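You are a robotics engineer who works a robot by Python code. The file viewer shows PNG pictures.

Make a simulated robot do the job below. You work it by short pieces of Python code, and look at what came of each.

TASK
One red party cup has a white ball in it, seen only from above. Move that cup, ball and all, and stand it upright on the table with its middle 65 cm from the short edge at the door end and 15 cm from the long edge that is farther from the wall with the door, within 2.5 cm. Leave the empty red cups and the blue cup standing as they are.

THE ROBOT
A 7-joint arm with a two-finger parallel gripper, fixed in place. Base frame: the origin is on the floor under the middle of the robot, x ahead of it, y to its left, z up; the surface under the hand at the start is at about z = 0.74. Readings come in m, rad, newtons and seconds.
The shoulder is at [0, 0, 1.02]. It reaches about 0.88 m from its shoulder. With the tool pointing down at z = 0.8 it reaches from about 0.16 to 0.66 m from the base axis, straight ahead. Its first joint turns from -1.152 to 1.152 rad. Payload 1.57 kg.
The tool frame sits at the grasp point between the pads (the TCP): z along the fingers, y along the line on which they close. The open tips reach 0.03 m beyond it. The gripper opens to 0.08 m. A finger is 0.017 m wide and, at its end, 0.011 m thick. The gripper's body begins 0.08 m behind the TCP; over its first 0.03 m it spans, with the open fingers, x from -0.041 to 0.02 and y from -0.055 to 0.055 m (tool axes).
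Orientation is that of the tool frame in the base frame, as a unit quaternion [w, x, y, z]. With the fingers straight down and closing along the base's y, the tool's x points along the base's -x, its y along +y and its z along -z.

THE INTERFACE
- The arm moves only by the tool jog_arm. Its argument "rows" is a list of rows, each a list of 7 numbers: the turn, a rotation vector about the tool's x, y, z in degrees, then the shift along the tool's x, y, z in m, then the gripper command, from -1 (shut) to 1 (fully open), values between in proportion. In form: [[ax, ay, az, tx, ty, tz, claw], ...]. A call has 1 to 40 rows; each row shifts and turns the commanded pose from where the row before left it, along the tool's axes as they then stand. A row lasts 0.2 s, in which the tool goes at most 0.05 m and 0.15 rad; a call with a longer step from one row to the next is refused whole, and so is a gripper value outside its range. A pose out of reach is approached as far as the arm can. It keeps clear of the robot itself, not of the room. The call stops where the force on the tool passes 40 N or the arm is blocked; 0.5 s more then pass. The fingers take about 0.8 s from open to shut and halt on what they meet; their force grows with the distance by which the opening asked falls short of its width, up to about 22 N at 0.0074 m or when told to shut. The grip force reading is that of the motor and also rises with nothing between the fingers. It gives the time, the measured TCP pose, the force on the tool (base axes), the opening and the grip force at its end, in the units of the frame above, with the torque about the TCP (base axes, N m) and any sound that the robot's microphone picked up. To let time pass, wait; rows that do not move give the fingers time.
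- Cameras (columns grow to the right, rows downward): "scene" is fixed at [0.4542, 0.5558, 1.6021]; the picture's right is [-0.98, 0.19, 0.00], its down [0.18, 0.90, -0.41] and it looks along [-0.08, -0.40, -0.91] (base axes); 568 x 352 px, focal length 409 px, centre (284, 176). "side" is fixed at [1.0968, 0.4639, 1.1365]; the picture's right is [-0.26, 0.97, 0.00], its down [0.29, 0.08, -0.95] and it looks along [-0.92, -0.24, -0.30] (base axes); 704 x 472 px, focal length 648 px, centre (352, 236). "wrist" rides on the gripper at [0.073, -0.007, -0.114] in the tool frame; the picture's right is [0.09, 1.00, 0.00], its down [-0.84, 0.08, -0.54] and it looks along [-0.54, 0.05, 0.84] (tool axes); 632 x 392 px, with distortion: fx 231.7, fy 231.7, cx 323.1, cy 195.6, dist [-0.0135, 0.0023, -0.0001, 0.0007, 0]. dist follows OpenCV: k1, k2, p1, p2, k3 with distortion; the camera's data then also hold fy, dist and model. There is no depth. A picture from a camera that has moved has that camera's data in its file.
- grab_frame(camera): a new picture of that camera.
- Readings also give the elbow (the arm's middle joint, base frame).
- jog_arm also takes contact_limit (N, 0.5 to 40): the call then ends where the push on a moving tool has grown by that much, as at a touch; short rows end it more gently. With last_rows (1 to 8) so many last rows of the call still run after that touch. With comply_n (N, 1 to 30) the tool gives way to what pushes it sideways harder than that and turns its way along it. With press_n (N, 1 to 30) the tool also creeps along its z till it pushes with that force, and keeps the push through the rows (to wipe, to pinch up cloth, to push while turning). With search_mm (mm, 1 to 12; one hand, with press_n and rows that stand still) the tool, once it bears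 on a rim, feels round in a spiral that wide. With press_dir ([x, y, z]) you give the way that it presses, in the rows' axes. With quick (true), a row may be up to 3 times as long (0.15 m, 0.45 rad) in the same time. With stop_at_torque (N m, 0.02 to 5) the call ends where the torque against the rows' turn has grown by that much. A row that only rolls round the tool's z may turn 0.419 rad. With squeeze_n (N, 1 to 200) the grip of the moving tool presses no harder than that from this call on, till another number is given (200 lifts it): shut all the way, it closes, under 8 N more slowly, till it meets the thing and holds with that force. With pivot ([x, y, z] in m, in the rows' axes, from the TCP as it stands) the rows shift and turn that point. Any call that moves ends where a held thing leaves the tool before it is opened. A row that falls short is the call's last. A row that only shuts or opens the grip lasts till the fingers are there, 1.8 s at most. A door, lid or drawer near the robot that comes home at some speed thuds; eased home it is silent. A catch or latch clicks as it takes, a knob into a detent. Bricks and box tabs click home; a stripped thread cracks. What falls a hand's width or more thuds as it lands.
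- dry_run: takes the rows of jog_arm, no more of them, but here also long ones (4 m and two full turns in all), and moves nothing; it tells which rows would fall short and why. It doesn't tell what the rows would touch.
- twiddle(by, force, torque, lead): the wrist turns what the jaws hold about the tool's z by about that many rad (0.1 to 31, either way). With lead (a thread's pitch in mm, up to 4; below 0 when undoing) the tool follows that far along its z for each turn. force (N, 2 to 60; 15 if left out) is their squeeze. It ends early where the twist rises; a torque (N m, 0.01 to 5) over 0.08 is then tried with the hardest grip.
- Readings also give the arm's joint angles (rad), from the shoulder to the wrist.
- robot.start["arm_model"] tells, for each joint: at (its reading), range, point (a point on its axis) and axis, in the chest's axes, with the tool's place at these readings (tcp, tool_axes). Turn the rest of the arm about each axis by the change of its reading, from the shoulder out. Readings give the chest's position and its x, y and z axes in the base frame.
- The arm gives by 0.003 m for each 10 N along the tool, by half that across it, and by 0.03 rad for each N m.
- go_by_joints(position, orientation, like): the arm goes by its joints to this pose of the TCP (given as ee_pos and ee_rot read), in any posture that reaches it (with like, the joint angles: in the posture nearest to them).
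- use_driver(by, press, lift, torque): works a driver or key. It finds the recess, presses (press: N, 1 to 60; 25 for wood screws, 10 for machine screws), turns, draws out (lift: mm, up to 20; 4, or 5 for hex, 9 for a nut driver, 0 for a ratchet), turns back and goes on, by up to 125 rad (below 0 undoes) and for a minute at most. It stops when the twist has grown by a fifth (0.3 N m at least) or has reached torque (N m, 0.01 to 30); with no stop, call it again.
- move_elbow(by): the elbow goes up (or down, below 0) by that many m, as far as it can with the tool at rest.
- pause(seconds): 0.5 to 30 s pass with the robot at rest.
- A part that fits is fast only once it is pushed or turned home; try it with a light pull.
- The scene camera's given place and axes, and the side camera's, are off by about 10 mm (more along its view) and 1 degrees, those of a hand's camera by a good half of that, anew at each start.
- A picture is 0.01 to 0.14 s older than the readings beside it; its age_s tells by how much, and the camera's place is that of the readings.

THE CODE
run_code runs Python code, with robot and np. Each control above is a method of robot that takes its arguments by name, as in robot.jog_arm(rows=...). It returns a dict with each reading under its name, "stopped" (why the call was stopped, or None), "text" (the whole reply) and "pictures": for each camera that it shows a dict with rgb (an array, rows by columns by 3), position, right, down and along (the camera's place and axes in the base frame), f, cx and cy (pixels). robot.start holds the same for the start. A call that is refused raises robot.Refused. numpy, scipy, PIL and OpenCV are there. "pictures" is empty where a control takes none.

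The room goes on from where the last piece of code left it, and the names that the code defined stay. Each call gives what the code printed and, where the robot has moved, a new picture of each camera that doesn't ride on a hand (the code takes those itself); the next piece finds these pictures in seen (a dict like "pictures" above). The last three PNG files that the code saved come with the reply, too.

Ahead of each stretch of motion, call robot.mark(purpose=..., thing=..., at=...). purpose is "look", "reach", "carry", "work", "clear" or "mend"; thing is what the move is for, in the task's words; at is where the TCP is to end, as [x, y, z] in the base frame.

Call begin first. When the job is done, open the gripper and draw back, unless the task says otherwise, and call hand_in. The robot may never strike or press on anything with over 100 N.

Request:
begin()

```text
The code runs in /workdir/runs/start0.
time_s: 0.0
ee_pos: [0.2309, 0.2927, 1.0247]
ee_rot: [0.0, 0.0, 1.0, 0.0]
force: [-0.1, -0.3, -0.2]
moment: [0.02, 0.02, 0.0]
gripper_width: 0.0801
grasp_force: 0.1
joint angles: [-0.901, 0.084, 0.276, 1.738, 0.0, 1.044, 0.901]
elbow: [0.0685, 0.0829, 1.367]
chest position: [0.0003, 0.0, 1.0204]
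chest axes: [[1.0, 0.0, 0.0], [0.0, 1.0, 0.0], [0.0, 0.0, 1.0]]
at 0 s; pictures: scene, side
```

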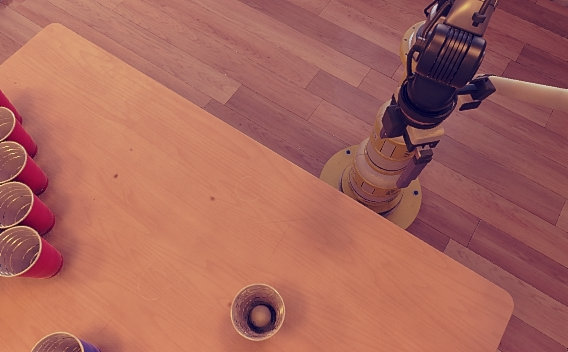

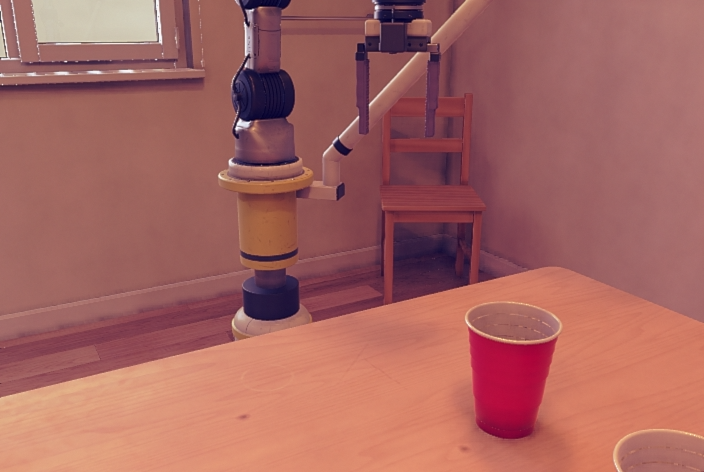

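```python
import numpy as np, cv2
from PIL import Image
print(robot.start.keys())
for k,v in robot.start.items():
    if k!='pictures': print(k, v)
P={}
for c in ['scene','side','wrist']:
    r=robot.grab_frame(camera=c)
    p=r['pictures'][c]; P[c]=p
    print(c,{k:v for k,v in p.items() if k!='rgb'})
    Image.fromarray(p['rgb']).resize((p['rgb'].shape[1]*2,p['rgb'].shape[0]*2),Image.LANCZOS).save(c+'0.png')
```

```text
dict_keys(['stopped', 'text', 'time_s', 'ee_pos', 'ee_rot', 'force', 'moment', 'gripper_width', 'grasp_force', 'joint angles', 'elbow', 'chest position', 'chest axes', 'pictures', 'arm_model'])
stopped None
text time_s: 0.0
ee_pos: [0.2309, 0.2927, 1.0247]
ee_rot: [0.0, 0.0, 1.0, 0.0]
force: [-0.1, -0.3, -0.2]
moment: [0.02, 0.02, 0.0]
gripper_width: 0.0801
grasp_force: 0.1
joint angles: [-0.901, 0.084, 0.276, 1.738, 0.0, 1.044, 0.901]
elbow: [0.0685, 0.0829, 1.367]
chest position: [0.0003, 0.0, 1.0204]
chest axes: [[1.0, 0.0, 0.0], [0.0, 1.0, 0.0], [0.0, 0.0, 1.0]]
time_s 0.0
ee_pos [0.2309, 0.2927, 1.0247]
ee_rot [0.0, 0.0, 1.0, 0.0]
force [-0.1, -0.3, -0.2]
moment [0.02, 0.02, 0.0]
gripper_width 0.0801
grasp_force 0.1
joint angles [-0.901, 0.084, 0.276, 1.738, 0.0, 1.044, 0.901]
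elbow [0.0685, 0.0829, 1.367]
chest position [0.0003, 0.0, 1.0204]
chest axes [[1.0, 0.0, 0.0], [0.0, 1.0, 0.0], [0.0, 0.0, 1.0]]
arm_model {'at': [-0.90007, 0.0836, 0.27576, 1.73887, 0.0, 1.04336, 0.89989], 'range': [[-1.11701, 1.11701], [-1.46608, 2.05949], [-0.45379, 1.65806], [0.03491, 2.56563], [-2.86234, 2.86234], [-2.00713, 2.00713], [-3.00197, 3.00197]], 'point': [[0.0, 0.0, -0.118], [0.0, 0.0, 0.0], [0.0096, 0.0121, 0.1842], [0.0667, 0.084, 0.3471], [0.1256, 0.1582, 0.3251], [0.2316, 0.2919, 0.2257], [0.2316, 0.2919, 0.1597]], 'axis': [[0.0, 0.0, -1.0], [-0.7833, 0.6216, 0.0], [-0.7833, 0.6216, 0.0], [-0.7833, 0.6216, 0.0], [0.5371, 0.6769, -0.5033], [-0.7833, 0.6216, -0.0001], [0.0, -0.0001, -1.0]], 'slides': [False, False, False, False, False, False, False], 'tcp': [0.2316, 0.2919, 0.0047], 'tool_axes': [[-1.0, -0.0001, 0.0], [-0.0001, 1.0, -0.0001], [0.0, -0.0001, -1.0]]}
scene {'position': array([0.4542, 0.5558, 1.6021]), 'right': array([-0.9811,  0.1934,  0.    ]), 'down': array([ 0.1765,  0.8958, -0.4079]), 'along': array([-0.0789, -0.4002, -0.913 ]), 'f': 409.4, 'cx': 284.0, 'cy': 176.0, 'age_s': 0.112}
side {'position': array([1.0968, 0.4639, 1.1365]), 'right': array([-0.2554,  0.9668,  0.    ]), 'down': array([ 0.29  ,  0.0766, -0.954 ]), 'along': array([-0.9223, -0.2436, -0.2999]), 'f': 648.4, 'cx': 352.0, 'cy': 236.0, 'age_s': 0.124}
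wrist {'position': array([0.1579, 0.2866, 1.1409]), 'right': array([-0.0923,  0.9957,  0.0012]), 'down': array([0.8366, 0.0769, 0.5424]), 'along': array([ 0.54  ,  0.051 , -0.8402]), 'f': 231.7, 'cx': 323.1, 'cy': 195.6, 'fy': 231.7, 'dist': array([-0.0135,  0.0023, -0.0001,  0.0007,  0.    ]), 'model': 'radial', 'age_s': 0.13}
at 0 s; pictures: scene0.png, side0.png, wrist0.png
```

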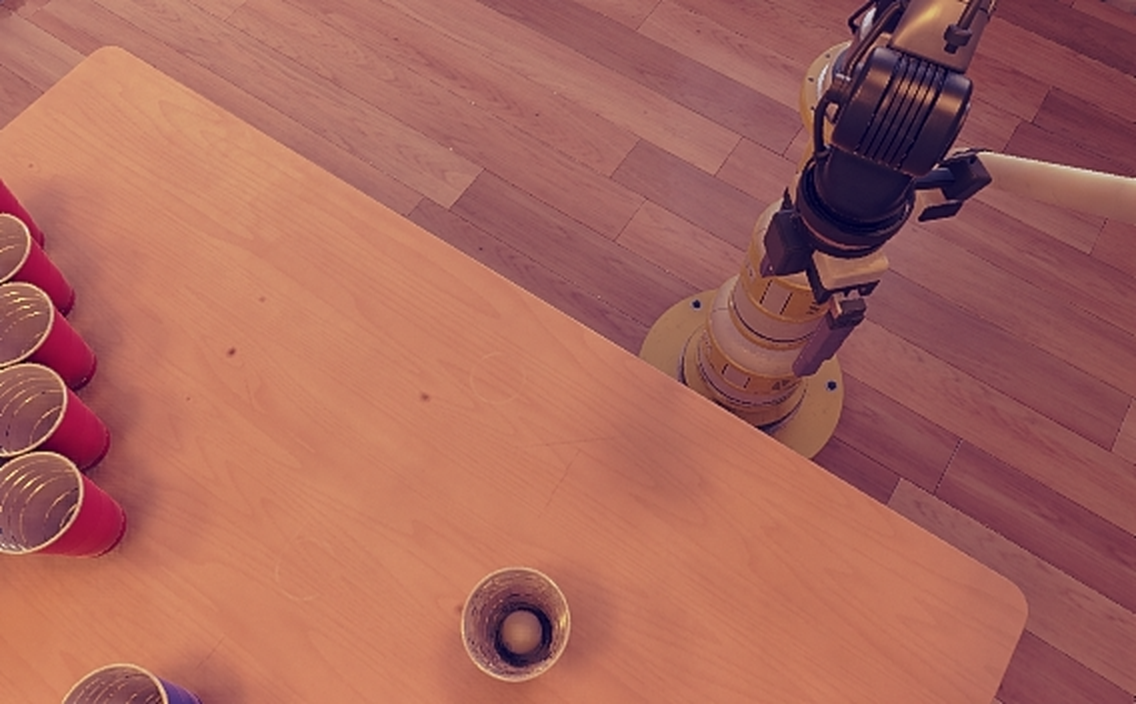

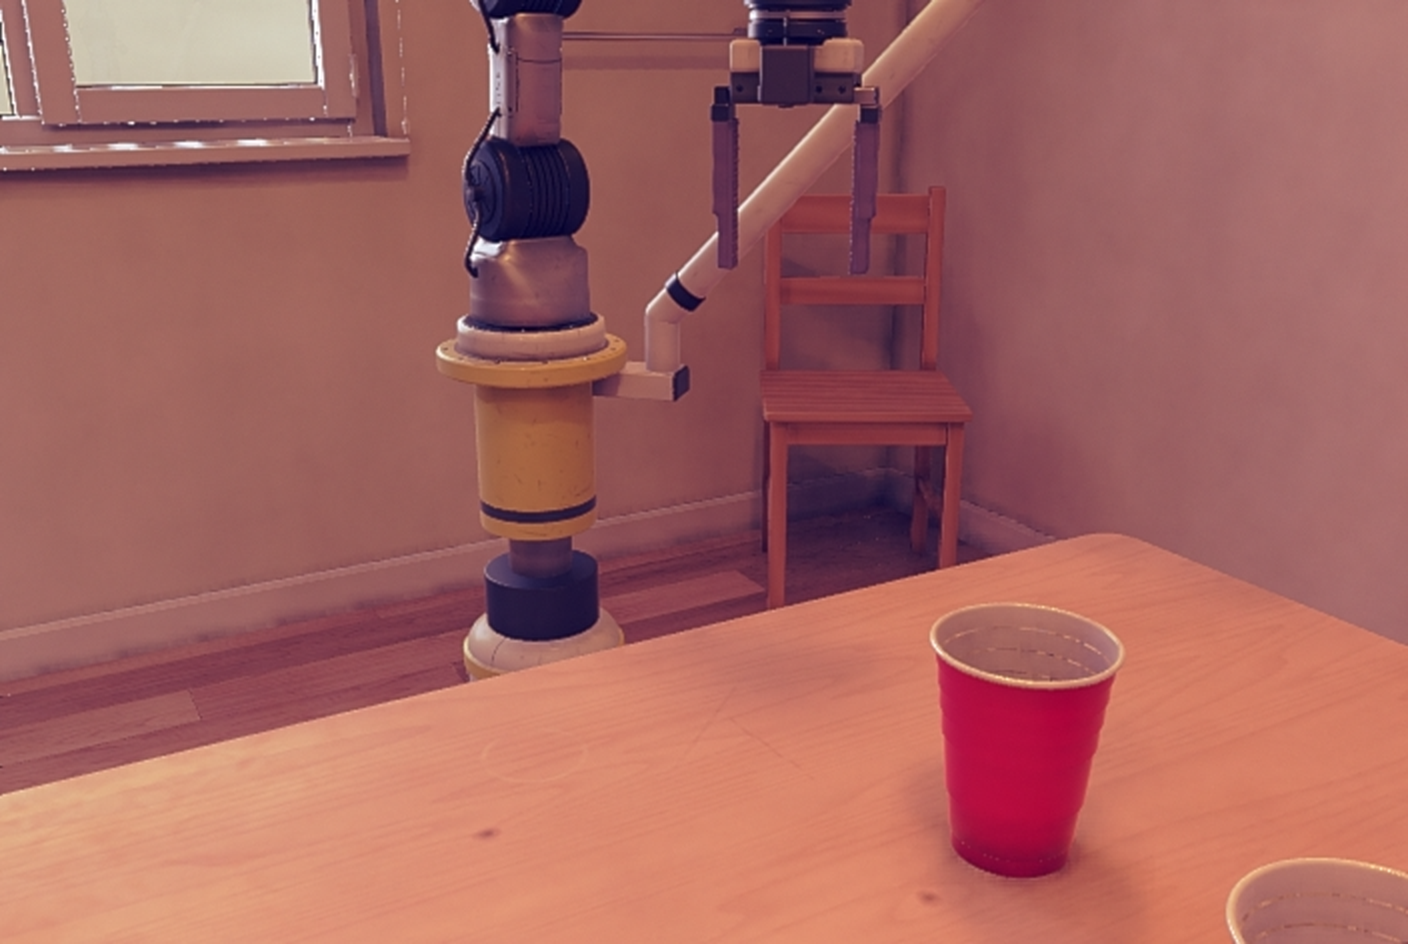

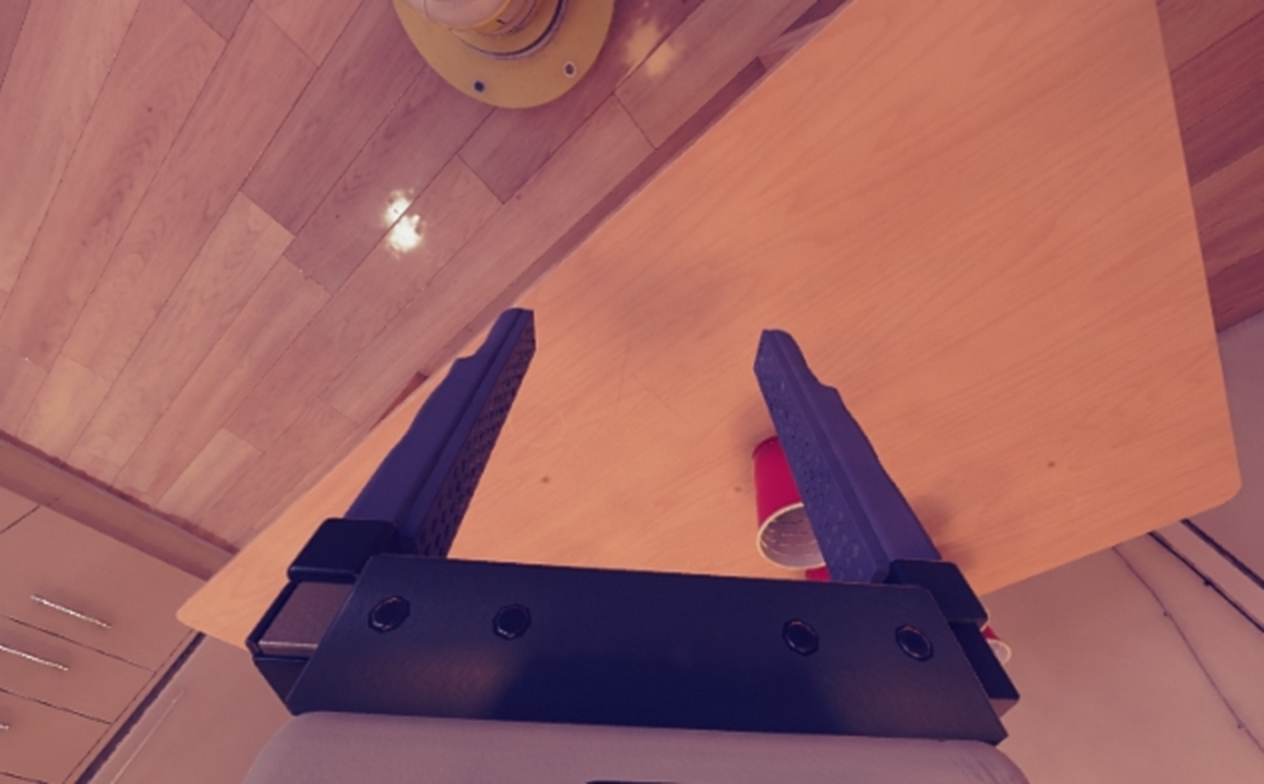

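```python
def ray(p,u,v):
    x=(u-p['cx'])/p['f']; y=(v-p['cy'])/p.get('fy',p['f'])
    if 'dist' in p:
        K=np.array([[p['f'],0,p['cx']],[0,p.get('fy',p['f']),p['cy']],[0,0,1]])
        x,y=cv2.undistortPoints(np.array([[[u,v]]],float),K,np.array(p['dist']))[0,0]
    d=np.array(p['along'])+x*np.array(p['right'])+y*np.array(p['down'])
    return d/np.linalg.norm(d)
def hit(p,u,v,z=0.74):
    d=ray(p,u,v); o=np.array(p['position']); return o+d*(z-o[2])/d[2]
def proj(p,X):
    X=np.atleast_2d(X)-np.array(p['position'])
    c=np.stack([X@p['right'],X@p['down'],X@p['along']],1)
    K=np.array([[p['f'],0,p['cx']],[0,p.get('fy',p['f']),p['cy']],[0,0,1]])
    return cv2.projectPoints(c,np.zeros(3),np.zeros(3),K,np.array(p.get('dist',np.zeros(5)),float))[0][:,0]
np.set_printoptions(precision=4,suppress=True)
for n,(c,u,v) in dict(A=('scene',52,19),B=('scene',519,296),A2=('scene',0,64),B2=('scene',498,351),Bs=('side',556,264),Aw=('wrist',86,307),Cw=('wrist',622,248),Cw2=('wrist',578,0),far=('wrist',490,296)).items():
    print(n,hit(P[c],u,v))
for n,(u,v) in dict(f1=(0,222),f2=(115,278),g1=(609,166),g2=(631,156)).items(): print(n,hit(P['wrist'],u,v,0))
def crop(p,box,s,name,gain=1):
    im=Image.fromarray(np.clip(p['rgb']*float(gain),0,255).astype(np.uint8)).crop(box); im.resize((im.width*s,im.height*s),Image.LANCZOS).save(name)
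crop(P['wrist'],(440,130,632,392),4,'a.png')
crop(P['wrist'],(0,190,200,392),4,'b.png')
crop(P['scene'],(210,265,310,352),8,'c.png')
```

```text
A [ 0.9207 -0.4165  0.74  ]
B [-0.0387  0.5336  0.74  ]
A2 [ 1.0495 -0.2827  0.74  ]
B2 [0.0449 0.6222 0.74  ]
Bs [-0.0542  0.5382  0.74  ]
Aw [ 0.8843 -0.3721  0.74  ]
Cw [0.5012 1.0565 0.74  ]
Cw2 [0.0716 0.6238 0.74  ]
far [0.7158 0.8235 0.74  ]
f1 [ 1.2844 -1.7034  0.    ]
f2 [ 1.7921 -1.1745  0.    ]
g1 [0.555  1.9006 0.    ]
g2 [0.4889 1.9747 0.    ]
at 0 s; pictures: a.png, b.png, c.png
```

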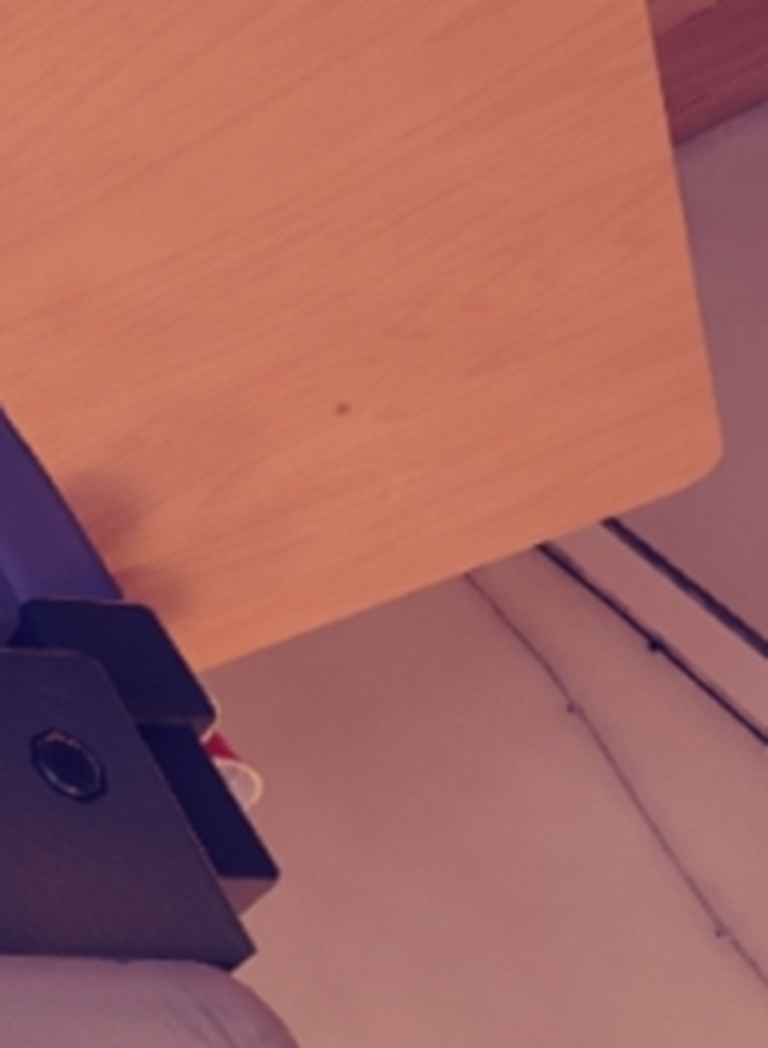

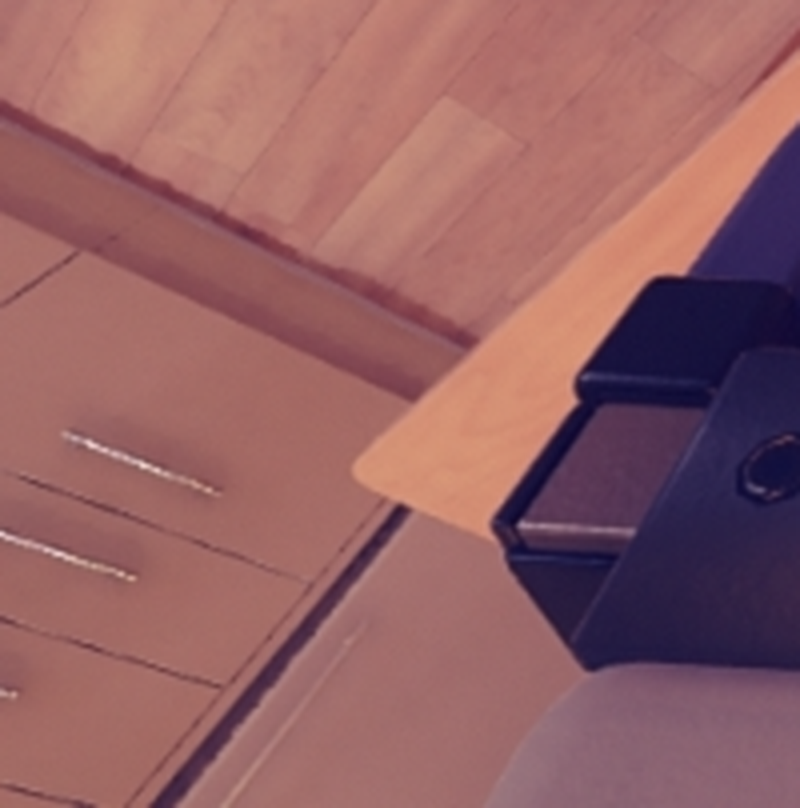

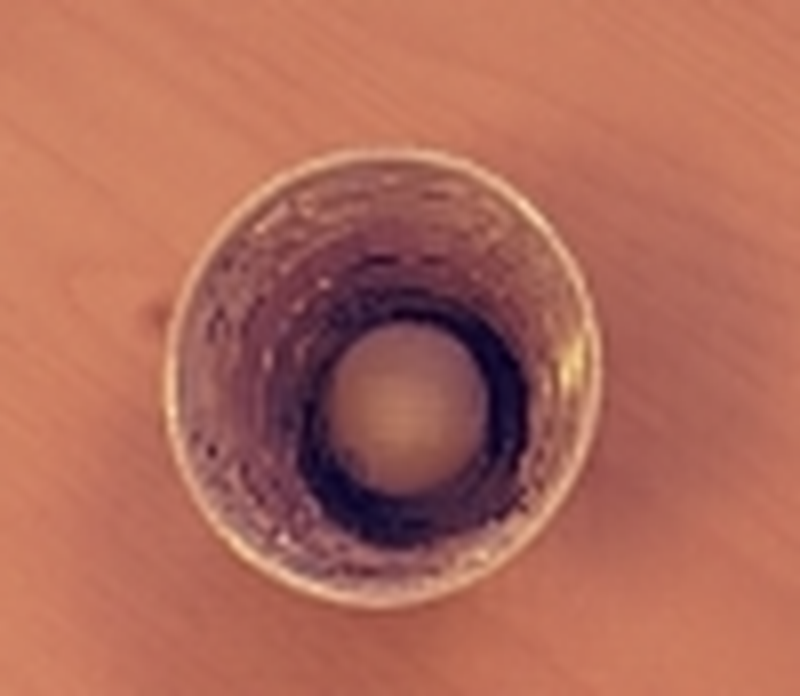

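```python
U=np.array([1,-1,0])/2**.5; V=np.array([1,1,0])/2**.5; Z=np.array([0,0,1.])
for n,(u,v) in dict(w1=(0,341),w2=(230,297),w3=(380,267),corner=(444,254),w4=(490,277)).items():
    X=hit(P['side'],u,v,0); print(n,X,X@U,X@V)
def rect(p,O,a,b,ar,br,res):
    A,B=np.meshgrid(np.arange(*ar,res),np.arange(*br,res)[::-1])
    X=O+A[...,None]*a+B[...,None]*b
    Xf=X.reshape(-1,3)
    uv=proj(p,Xf)
    d=(Xf-p['position']); dz=d@p['along']
    uv[(dz/np.linalg.norm(d,axis=1))<0.35]=-10
    uv=uv.reshape(*A.shape,2).astype(np.float32)
    return cv2.remap(p['rgb'],uv[...,0],uv[...,1],cv2.INTER_CUBIC)
ims=[robot.grab_frame(camera='wrist')['pictures']['wrist']['rgb'].astype(float) for i in range(6)]
print(np.abs(ims[0]-ims[1]).mean())
pw=dict(P['wrist']); pw['rgb']=np.mean(ims,0).astype(np.uint8)
Image.fromarray(rect(pw,1.736*V,U,Z,(-1.6,0.8),(-0.1,1.2),0.0025)).save('a.png')
crop(pw,(540,130,632,340),5,'b.png',1.4)
crop(P['side'],(0,0,704,160),2,'c.png',1.3)
```

```text
w1 [-0.7458 -1.4271  0.    ] 0.4817658995959012 -1.5364573493383662
w2 [-1.3736 -0.7562  0.    ] -0.4365545528178375 -1.5059409687025551
w3 [-1.9276 -0.188   0.    ] -1.2300948672886114 -1.4959770910658223
corner [-2.2129  0.1007  0.    ] -1.6359767711159514 -1.4935239174876296
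w4 [-1.9267  0.3598  0.    ] -1.616797209093988 -1.1079425509803262
2.7358106217170413
at 0 s; pictures: a.png, b.png, c.png
```

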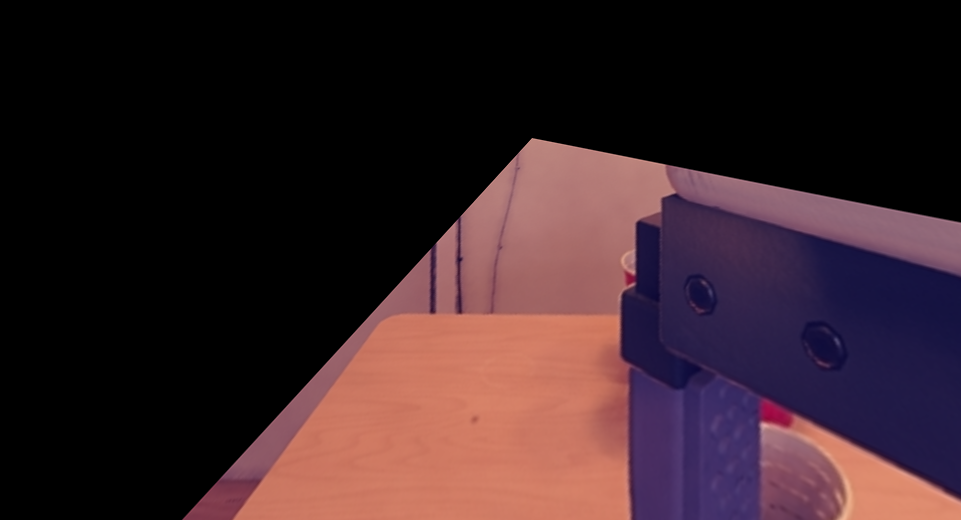

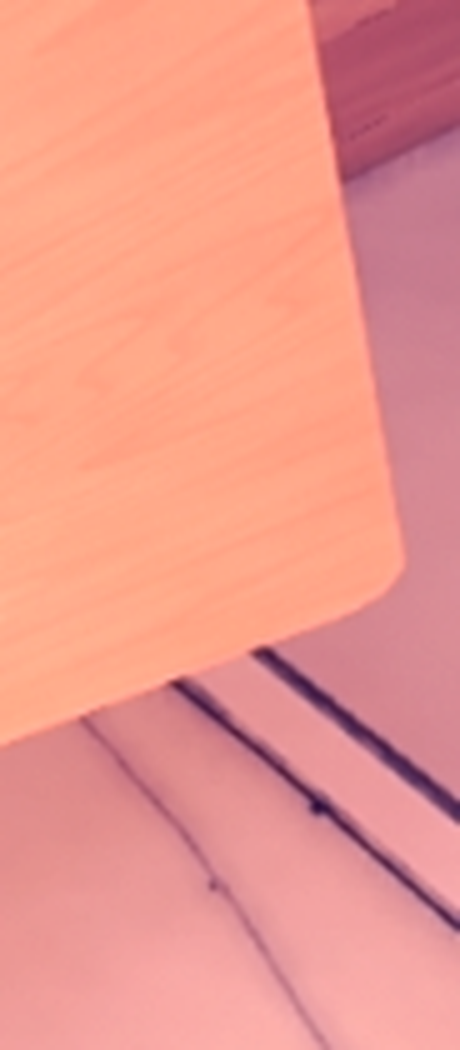

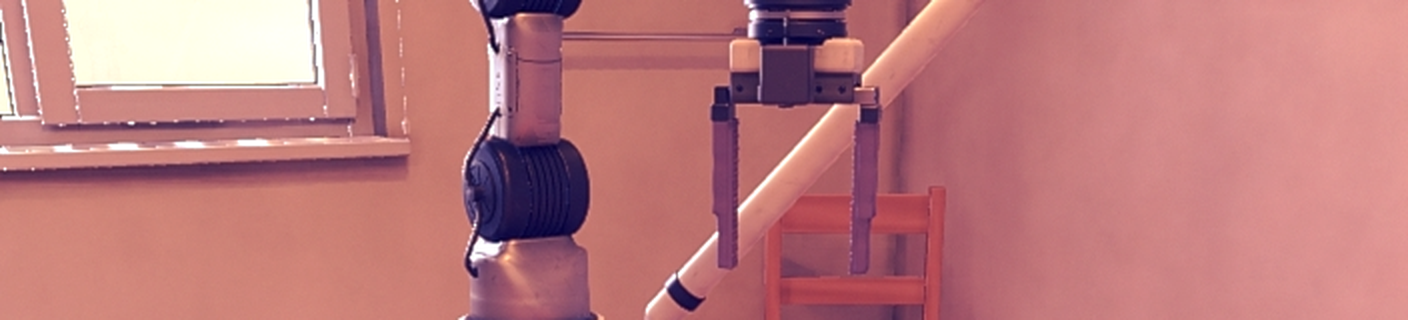

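```python
def avg(c,n=5):
    ps=[robot.grab_frame(camera=c)['pictures'][c] for i in range(n)]
    p=dict(ps[-1]); p['rgb']=np.mean([q['rgb'].astype(float) for q in ps],0).round().astype(np.uint8); return p
S0=avg('scene'); D0=avg('side'); W0=pw
def gridcrop(p,box,s,name,pts=None,step=10,gain=1):
    a=np.clip(p['rgb']*float(gain),0,255).astype(np.uint8)[box[1]:box[3],box[0]:box[2]]
    a=cv2.resize(a,None,fx=s,fy=s,interpolation=cv2.INTER_CUBIC)
    for x in range(-(-box[0]//step)*step,box[2],step):
        X=int((x-box[0]+.5)*s); cv2.line(a,(X,0),(X,8),(255,255,255),1); cv2.putText(a,str(x),(X-12,22),0,.4,(255,255,255),1)
    for y in range(-(-box[1]//step)*step,box[3],step):
        Y=int((y-box[1]+.5)*s); cv2.line(a,(0,Y),(8,Y),(255,255,255),1); cv2.putText(a,str(y),(10,Y+4),0,.4,(255,255,255),1)
    if pts is not None:
        for x,y in pts: cv2.circle(a,(int((x-box[0]+.5)*s),int((y-box[1]+.5)*s)),1,(0,255,0),-1)
    Image.fromarray(a).save(name)
gridcrop(D0,(445,290,580,460),6,'a.png')
gridcrop(S0,(220,272,300,352),10,'b.png')
gridcrop(W0,(355,205,430,300),9,'c.png')
def tri(obs):
    A=np.zeros((3,3)); b=np.zeros(3)
    for p,u,v in obs:
        d=ray(p,u,v); M=np.eye(3)-np.outer(d,d); A+=M; b+=M@p['position']
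    X=np.linalg.solve(A,b); return X,[proj(p,X)[0]-(u,v) for p,u,v in obs]
print(tri([(S0,257.5,311.7),(D0,513.5,321.5),(W0,398,268)]))
print(tri([(S0,212,198.5),(D0,242.5,416.3),(W0,272.5,239.7)]))
print(tri([(S0,229.3,303.7),(D0,463.7,448.7),(W0,369,244.3)]))
```

```text
(array([0.4856, 0.4662, 0.8574]), [array([-1.1266, -4.235 ]), array([-2.7843,  3.8828]), array([5.8944, 0.7025])])
(array([0.5474, 0.2021, 0.7455]), [array([ 0.5694, -0.5853]), array([3.1729, 2.2884]), array([-1.1935,  0.9885])])
(array([0.5412, 0.4324, 0.7439]), [array([ 0.57  , -1.3857]), array([1.5922, 1.7624]), array([0.2978, 0.5422])])
at 0 s; pictures: a.png, b.png, c.png
```

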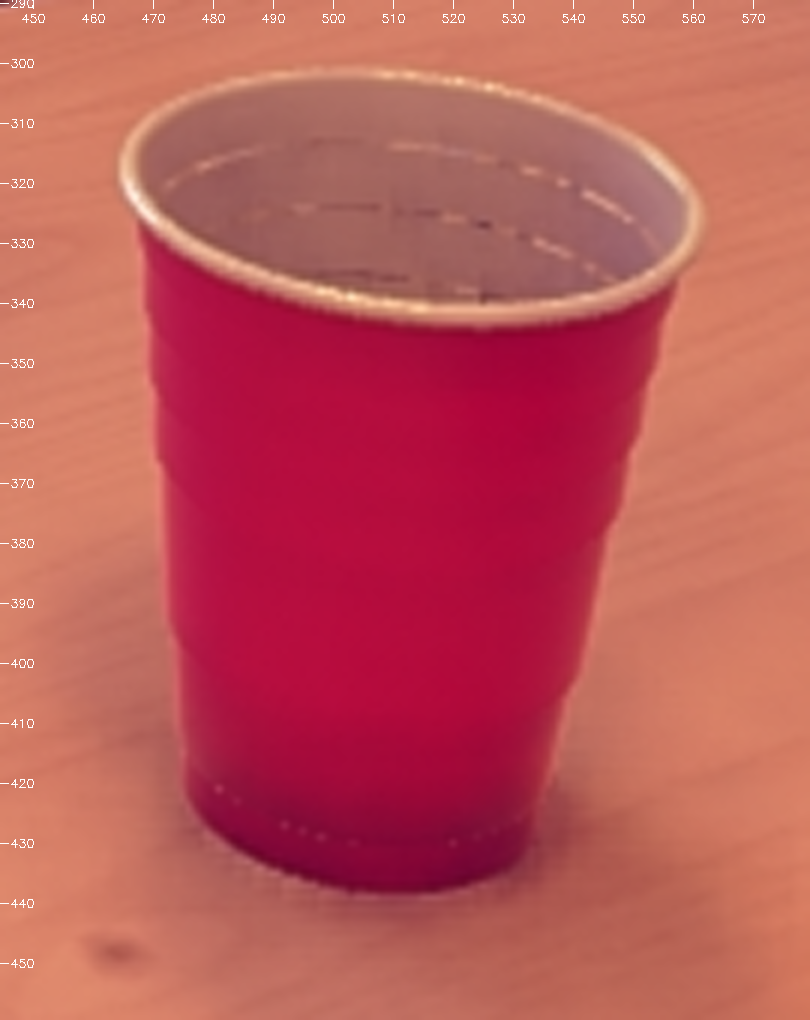

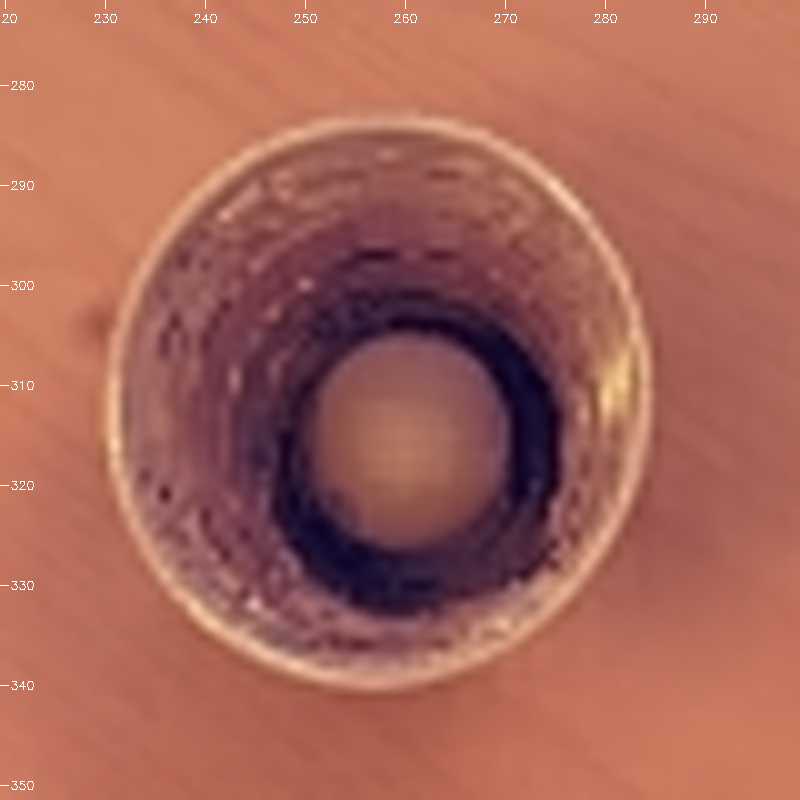

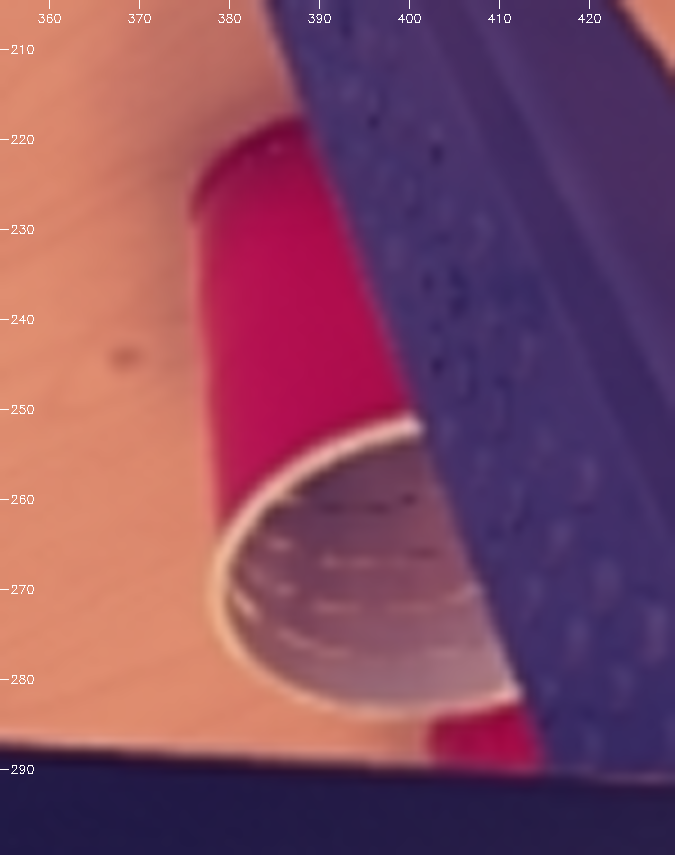

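```python
from scipy.ndimage import map_coordinates, gaussian_filter1d
from scipy.optimize import least_squares
from scipy.spatial.transform import Rotation as Rot
def edgepts(p,a,b,n=20,w=4):
    a=np.array(a,float);b=np.array(b,float);t=(b-a)/np.linalg.norm(b-a);nn=np.array([-t[1],t[0]])
    im=p['rgb'].astype(float); g=im[...,0]+im[...,1]*.5-im[...,2]*.8
    out=[]; s=np.arange(-w,w+.01,.1)
    for k in np.linspace(0,1,n):
        c=a+(b-a)*k
        pr=np.mean([map_coordinates(g,[(c[1]+s*nn[1]+j*t[1]),(c[0]+s*nn[0]+j*t[0])],order=1,mode='nearest') for j in range(-3,4)],0)
        d=np.abs(gaussian_filter1d(pr,6,order=1,mode='nearest')); out.append(c+s[d.argmax()]*nn)
    return np.array(out)
E={'scene':{'near':np.vstack([edgepts(S0,(68,28),(315,175)),edgepts(S0,(415,235),(500,286),10)]),'pu':edgepts(S0,(3,62),(42,29),8),'mu':edgepts(S0,(511,317),(499,348),8)},
   'side':{'near':np.vstack([edgepts(D0,(4,396),(225,342)),edgepts(D0,(320,321),(535,269))]),'mu':edgepts(D0,(575,271),(700,320),12)},
   'wrist':{'near':np.vstack([edgepts(W0,(424,3),(270,139)),edgepts(W0,(205,196),(100,293),10)]),'mu':edgepts(W0,(579,4),(618,230)),'far':edgepts(W0,(605,254),(492,295),12),'pu':edgepts(W0,(96,313),(120,321),5)}}
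for c,p in dict(scene=S0,side=D0,wrist=W0).items():
    for e,pts in E[c].items():
        X=np.array([hit(p,*q) for q in pts]); a=X@U; b=X@V
        if e in('near','far'): k=np.polyfit(a,b,1); print(c,e,k,np.std(b-np.polyval(k,a)),b.mean())
        else: k=np.polyfit(b,a,1); print(c,e,k,np.std(a-np.polyval(k,b)),a.mean())
gridcrop(D0,(340,0,460,150),6,'a.png',gain=1.3)
gridcrop(S0,(310,100,470,240),6,'b.png',gain=1.3)
gridcrop(W0,(190,0,420,200),5,'c.png',gain=1.2)
```

```text
scene near [0.0005 0.3546] 0.00017172616945804731 0.3547477144158729
scene pu [-0.0066  0.9438] 0.00013057961084725713 0.9407283635364699
scene mu [ 0.0006 -0.4045] 6.293558572124792e-05 -0.40419079531999386
side near [-0.001   0.3406] 0.00017272196946377285 0.3405305624104943
side mu [ 0.0177 -0.4243] 0.00017128182062916148 -0.41532245619559677
wrist near [-0.      0.3613] 0.0008833247942540944 0.36130752716405007
wrist mu [-0.003  -0.3883] 0.0001079266660514875 -0.3903824338421304
wrist far [-0.0161  1.0931] 0.0002975996767139029 1.0967276630852718
wrist pu [-0.0075  0.9059] 0.000463309342679043 0.9027069084439147
at 0 s; pictures: a.png, b.png, c.png
```

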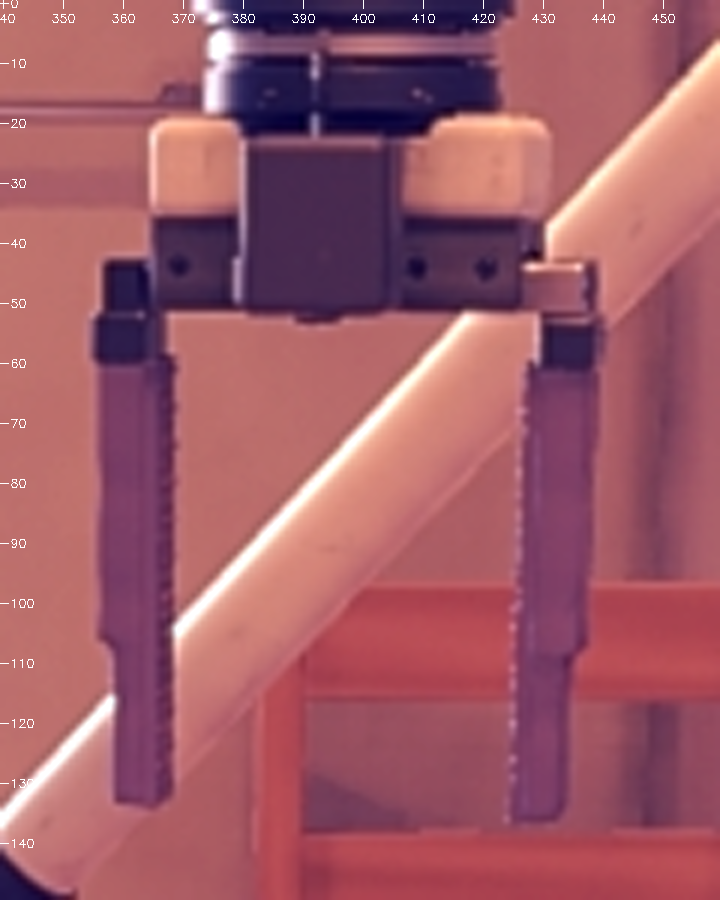

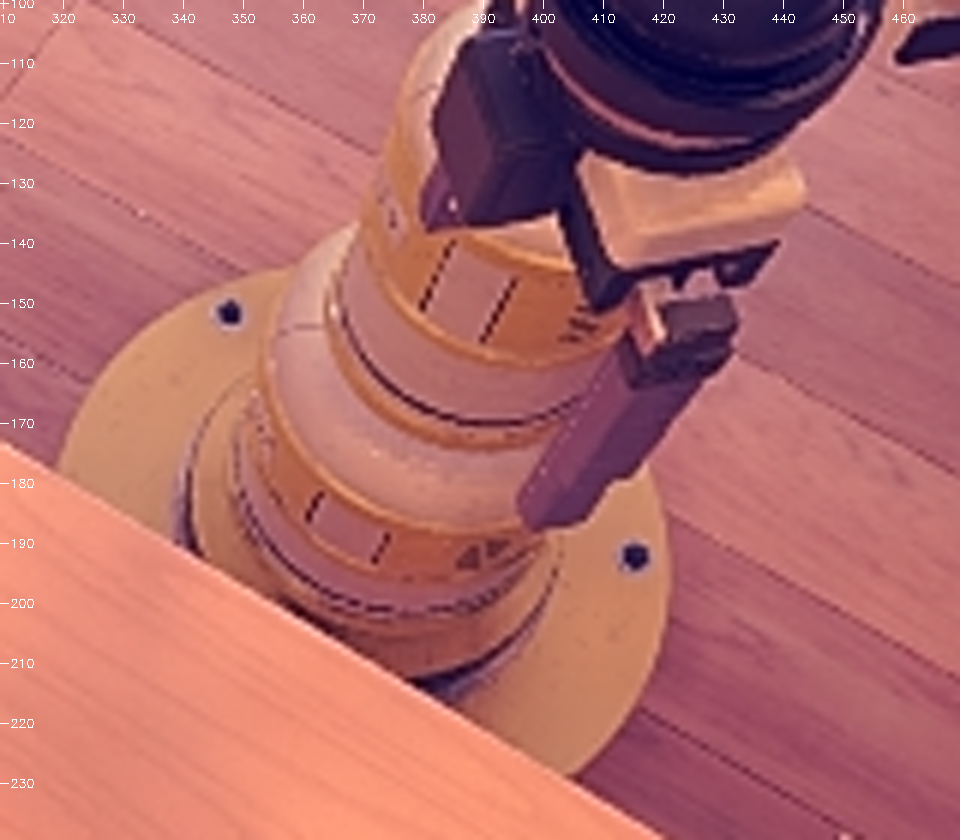

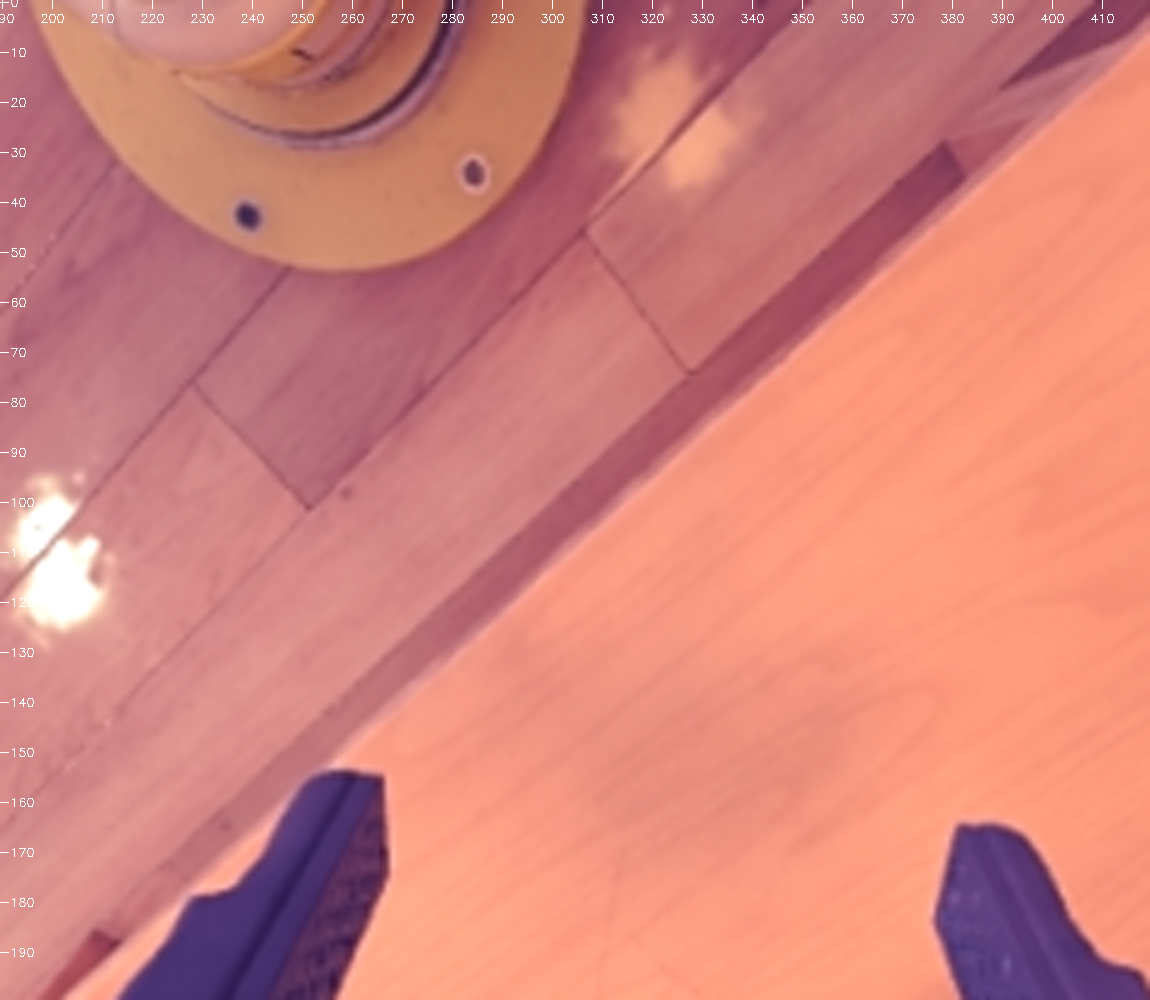

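```python
def Rq(q): return Rot.from_quat([q[1],q[2],q[3],q[0]]).as_matrix()
def qR(R): q=Rot.from_matrix(R).as_quat(); return [q[3],q[0],q[1],q[2]]
T0=(np.array(robot.start['ee_pos']),Rq(robot.start['ee_rot']))
S0['cam']='scene';D0['cam']='side';W0['cam']='wrist';W0['T']=T0
def corr(p,x):
    d=x[p['cam']]; q=dict(p); t=d[:3]; r=d[3:]
    if p['cam']=='wrist': t=p['T'][1]@t; r=p['T'][1]@r
    R=Rot.from_rotvec(r).as_matrix(); q['position']=p['position']+t
    for k in('right','down','along'): q[k]=R@p[k]
    return q
edges=[(p,e,pts) for c,p in dict(scene=S0,side=D0,wrist=W0).items() for e,pts in E[c].items()]
knots=[(S0,'k1',(212,198.5)),(D0,'k1',(242.5,416.3)),(W0,'k1',(272.5,239.7)),(S0,'k2',(229.5,303.7)),(D0,'k2',(463.8,448.2)),(W0,'k2',(368.4,244.2))]
rims=[(S0,[(258,283.7),(240.5,290.5),(231,312),(238.5,332.2),(257,339.8),(276,331),(284,310),(275,290.3)]),
      (D0,[(465.8,318),(480,305),(500,301.7),(520,303),(540,307.7),(555,316.5),(560.7,326),(550,337.5),(525,342),(503,340),(480,332.5)]),
      (W0,[(400,251.9),(390,255.7),(382,262),(378.7,270),(381.5,277.8),(390,282.6),(400,283.6),(410,282)])]
bases=[(D0,[(477,424),(485,432),(497,436.7),(510,438.2),(522,436.7),(530,433)]),(W0,[(376,227),(380,221.3),(387,217.6)])]
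# (picture, tool pose, sx, y, pixel)
tips=[(W0,T0,1,-.04,(266,154.5)),(W0,T0,-1,-.04,(267.5,174)),(W0,T0,1,.04,(381,164.5)),(W0,T0,-1,.04,(376.5,183.5)),
      (D0,T0,-1,-.04,(365.5,133.5)),(D0,T0,-1,.04,(424.8,136.5)),(S0,T0,-1,.04,(395.5,182)),(S0,T0,-1,-.04,(381,138))]
bolts=[(S0,(347.7,151.5)),(S0,(415.3,192.2)),(W0,(239,42.7)),(W0,(284.3,34.2))]
bk=[]
for p,q in bolts:
    X=hit(p,*q,0.02); print(X,np.hypot(*X[:2]),np.degrees(np.arctan2(X[1],X[0])))
for p,T,sx,y,q in tips: print(p['cam'],proj(p,T[0]+T[1]@np.array([sx*.007,y,.03]))[0],q)
```

```text
[ 0.0231 -0.1986  0.02  ] 0.19995190693978737 -83.35926938036431
[-0.204   0.0403  0.02  ] 0.20797808784976188 168.8188274741041
[ 0.1744 -0.0536  0.02  ] 0.18243614004688277 -17.101355853242502
[0.1295 0.1295 0.02  ] 0.1831165474440903 44.99830473247274
wrist [264.0501 156.2074] (266, 154.5)
wrist [264.928  174.5046] (267.5, 174)
wrist [380.1752 166.0289] (381, 164.5)
wrist [375.8462 183.4594] (376.5, 183.5)
side [363.1037 140.8905] (365.5, 133.5)
side [421.2197 143.3365] (424.8, 136.5)
scene [388.7273 182.0264] (395.5, 182)
scene [374.7471 139.4066] (381, 138)
at 0 s; pictures: none, as the robot has not moved
```

```python
def circ_res(p,pts,c,r,R=None):
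    th=np.linspace(0,2*np.pi,181); C=np.stack([r*np.cos(th),r*np.sin(th),0*th],1)
    if R is not None: C=C@R.T
    uv=proj(p,C+c); out=[]
    for q in pts:
        m=(uv[:-1]+uv[1:])/2; i=np.linalg.norm(m-q,axis=1).argmin(); t=uv[i+1]-uv[i]; t/=np.linalg.norm(t); d=q-uv[i]; out.append(t[0]*d[1]-t[1]*d[0])
    return np.array(out)
X0=dict(scene=np.zeros(6),side=np.zeros(6),wrist=np.zeros(6),tab=np.array([.74,0,-.40,.93,.355,1.1]),cup=np.array([.483,.47,.12,.046,.03]),tip=np.array([.007,.03]),bolt=np.array([.19,.02]))
def axes(x):
    R=Rot.from_rotvec([0,0,x['tab'][1]]).as_matrix(); return R@U,R@V
def resid(x,show=False):
    r={}
    for c,p in (('scene',S0),('side',D0)):
        t=x[c][:3]; r['p'+c]=np.r_[t@p['right']/.007,t@p['down']/.007,t@p['along']/.014,x[c][3:]/.012]
    r['pw']=np.r_[x['wrist'][:3]/.004,x['wrist'][3:]/.007]
    z,a,u0,u1,v0,v1=x['tab']; Ux,Vx=axes(x); r['z']=[(z-.74)/.005,(x['tip'][0]-.007)/.002,(x['tip'][1]-.03)/.002,(x['bolt'][1]-.025)/.01]
    for i,(p,e,pts) in enumerate(edges):
        q=corr(p,x); o,d={'near':(v0*Vx,Ux),'far':(v1*Vx,Ux),'mu':(u0*Ux,Vx),'pu':(u1*Ux,Vx)}[e]
        n=np.cross(o+z*Z-q['position'],d); n/=np.linalg.norm(n)
        r['e%d%s%s'%(i,p['cam'],e)]=np.array([ray(q,*w)@n/(ray(q,*w)@q['along']) for w in pts])*p['f']/.5*np.sqrt(3/len(pts))
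    for i,(p,k,w) in enumerate(knots): r['k%d'%i+k]=(proj(corr(p,x),np.r_[x[k],z])[0]-w)/.6
    cx,cy,H,R1,R0=x['cup']
    for i,(p,pts) in enumerate(rims): r['rim%d'%i]=circ_res(corr(p,x),np.array(pts),np.array([cx,cy,z+H]),R1)/.8
    for i,(p,pts) in enumerate(bases): r['base%d'%i]=circ_res(corr(p,x),np.array(pts),np.array([cx,cy,z]),R0)/1.
    for i,(p,T,sx,y,w) in enumerate(tips): r['t%d'%i]=(proj(corr(p,x),T[0]+T[1]@np.array([sx*x['tip'][0],y,x['tip'][1]]))[0]-w)/1.2
    r['bolt']=[(np.hypot(*hit(corr(p,x),*w,x['bolt'][1])[:2])-x['bolt'][0])/.003 for p,w in bolts]
    if show:
        for k,v in r.items(): print(k,np.round(np.sqrt(np.mean(np.square(v))),2),end='; ')
        print()
    return np.concatenate([np.ravel(v) for v in r.values()])
def solve(X0):
    X0=dict(X0)
    for p,k,w in knots:
        if k not in X0: X0[k]=hit(p,*w)[:2]
    ks=list(X0); n=np.cumsum([0]+[len(X0[k]) for k in ks]); un=lambda v:{k:v[n[i]:n[i+1]] for i,k in enumerate(ks)}
    s=least_squares(lambda v:resid(un(v)),np.concatenate([X0[k] for k in ks]),x_scale=.01,max_nfev=20)
    x=un(s.x); sd=un(np.sqrt(np.diag(np.linalg.inv(s.jac.T@s.jac)))); resid(x,True)
    for k in ks: print(k,x[k],'+-',sd[k])
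    return x
X1=solve(X0)
Ux,Vx=axes(X1); tgt=(X1['tab'][2]+.65)*Ux+(X1['tab'][4]+.15)*Vx; print('target',tgt)
Sc=corr(S0,X1)
for w in [(18,251),(10,205),(4,163),(60,360)]: print(hit(Sc,*w,.86))
print(hit(corr(D0,X1),680,460,.86))
```

```text
pscene 0.74; pside 0.45; pw 0.49; z 0.58; e0scenenear 0.1; e1scenepu 0.08; e2scenemu 0.11; e3sidenear 0.07; e4sidemu 0.06; e5wristnear 0.35; e6wristmu 0.18; e7wristfar 0.07; e8wristpu 0.19; k0k1 0.54; k1k1 0.7; k2k1 0.64; k3k2 0.48; k4k2 0.24; k5k2 0.17; rim0 0.26; rim1 0.33; rim2 0.15; base0 0.24; base1 0.16; t0 0.16; t1 0.26; t2 0.08; t3 0.25; t4 0.12; t5 0.48; t6 0.2; t7 0.11; bolt 0.43; 
scene [ 0.0033 -0.0125 -0.017   0.005  -0.0032 -0.0016] +- [0.0031 0.0029 0.0049 0.0032 0.0034 0.004 ]
side [-0.003   0.0014 -0.0062  0.0011 -0.005   0.0065] +- [0.0068 0.0039 0.003  0.0019 0.0024 0.0043]
wrist [ 0.0014 -0.0003 -0.0016  0.0039 -0.0063  0.0016] +- [0.0008 0.0007 0.0019 0.0022 0.0025 0.0042]
tab [ 0.7413 -0.0002 -0.387   0.9254  0.3611  1.0979] +- [0.0027 0.0043 0.0029 0.0077 0.0009 0.007 ]
cup [0.4899 0.4653 0.1151 0.0455 0.0293] +- [0.0024 0.0018 0.0011 0.0004 0.0008]
tip [0.0076 0.0304] +- [0.0004 0.0016]
bolt [0.1874 0.0357] +- [0.0027 0.008 ]
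k1 [0.5527 0.1996] +- [0.0028 0.0018]
k2 [0.5463 0.4293] +- [0.0029 0.0018]
target [0.5474 0.1753 0.    ]
[0.8932 0.2806 0.86  ]
[0.9134 0.1875 0.86  ]
[0.9311 0.0948 0.86  ]
[0.8154 0.4779 0.86  ]
[0.6888 0.5789 0.86  ]
at 0 s; pictures: none, as the robot has not moved
```

```python
def ori(yaw,pitch,roll):
    # start: fingers down, -x tool = forward. pitch: fingers forward; roll about the level forward axis: fingers to the left
    return (Rot.from_euler('z',yaw,degrees=True)*Rot.from_euler('x',roll,degrees=True)*Rot.from_euler('y',-pitch,degrees=True)).as_matrix()@T0[1]
def mkrows(start,poses):
    p,R=start; rows=[]
    for q,Q,g in poses:
        rows.append([*np.degrees(Rot.from_matrix(R.T@Q).as_rotvec()),*(R.T@(q-p)),g]); p,R=q,Q
    return [[float(v) for v in r] for r in rows]
from math import comb
def bez(ctrl,Ra,Rb,ga,gb,n):
    out=[]; rv=Rot.from_matrix(Ra.T@Rb).as_rotvec(); m=len(ctrl)-1
    for i in range(1,n+1):
        t=i/n; s=t*t*(3-2*t)
        out.append((sum(comb(m,k)*s**k*(1-s)**(m-k)*np.array(c) for k,c in enumerate(ctrl)),Ra@Rot.from_rotvec(rv*s).as_matrix(),ga+(gb-ga)*s))
    return out
def pose(r): return np.array(r['ee_pos']),Rq(r['ee_rot'])
YAW=44
Rg=ori(YAW,20,7.5); e=np.array([np.sin(np.radians(YAW)),-np.cos(np.radians(YAW)),0])
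def grasp_pt(x):
    cx,cy,H,R1,R0=x['cup']; G=np.array([cx,cy,x['tab'][0]+H-.017])+e*(R1-.001-.0022); return G-Rg[:,2]*.012
pg=grasp_pt(X1); pre=pg-Rg[:,2]*.075
print(Rg,pg,pre)
path1=bez([T0[0],pre-Rg[:,2]*.09,pre],T0[1],Rg,1,0,12)
print(robot.dry_run(rows=mkrows(T0,path1))['text'])
Rz=Rot.from_euler('z',-25,degrees=True).as_matrix(); c0=np.r_[X1['cup'][:2],0]
pp=tgt+Rz@(pg-c0)
print(pp,robot.dry_run(rows=mkrows(T0,path1+[(pg,Rg,0),(pg+Z*.05,Rg,-1),(pp+Z*.05,Rz@Rg,-1),(pp,Rz@Rg,-1),(pp-Rz@Rg[:,2]*.15,Rz@Rg,0)]))['text'])
```

```text
[[-0.707  -0.6887  0.1608]
 [-0.6207  0.7132  0.3258]
 [-0.3391  0.1305 -0.9317]] [0.5173 0.431  0.8506] [0.5052 0.4066 0.9205]
every row is in reach
[0.5578 0.1326 0.8506] every row is in reach
at 0 s; pictures: scene, side
```

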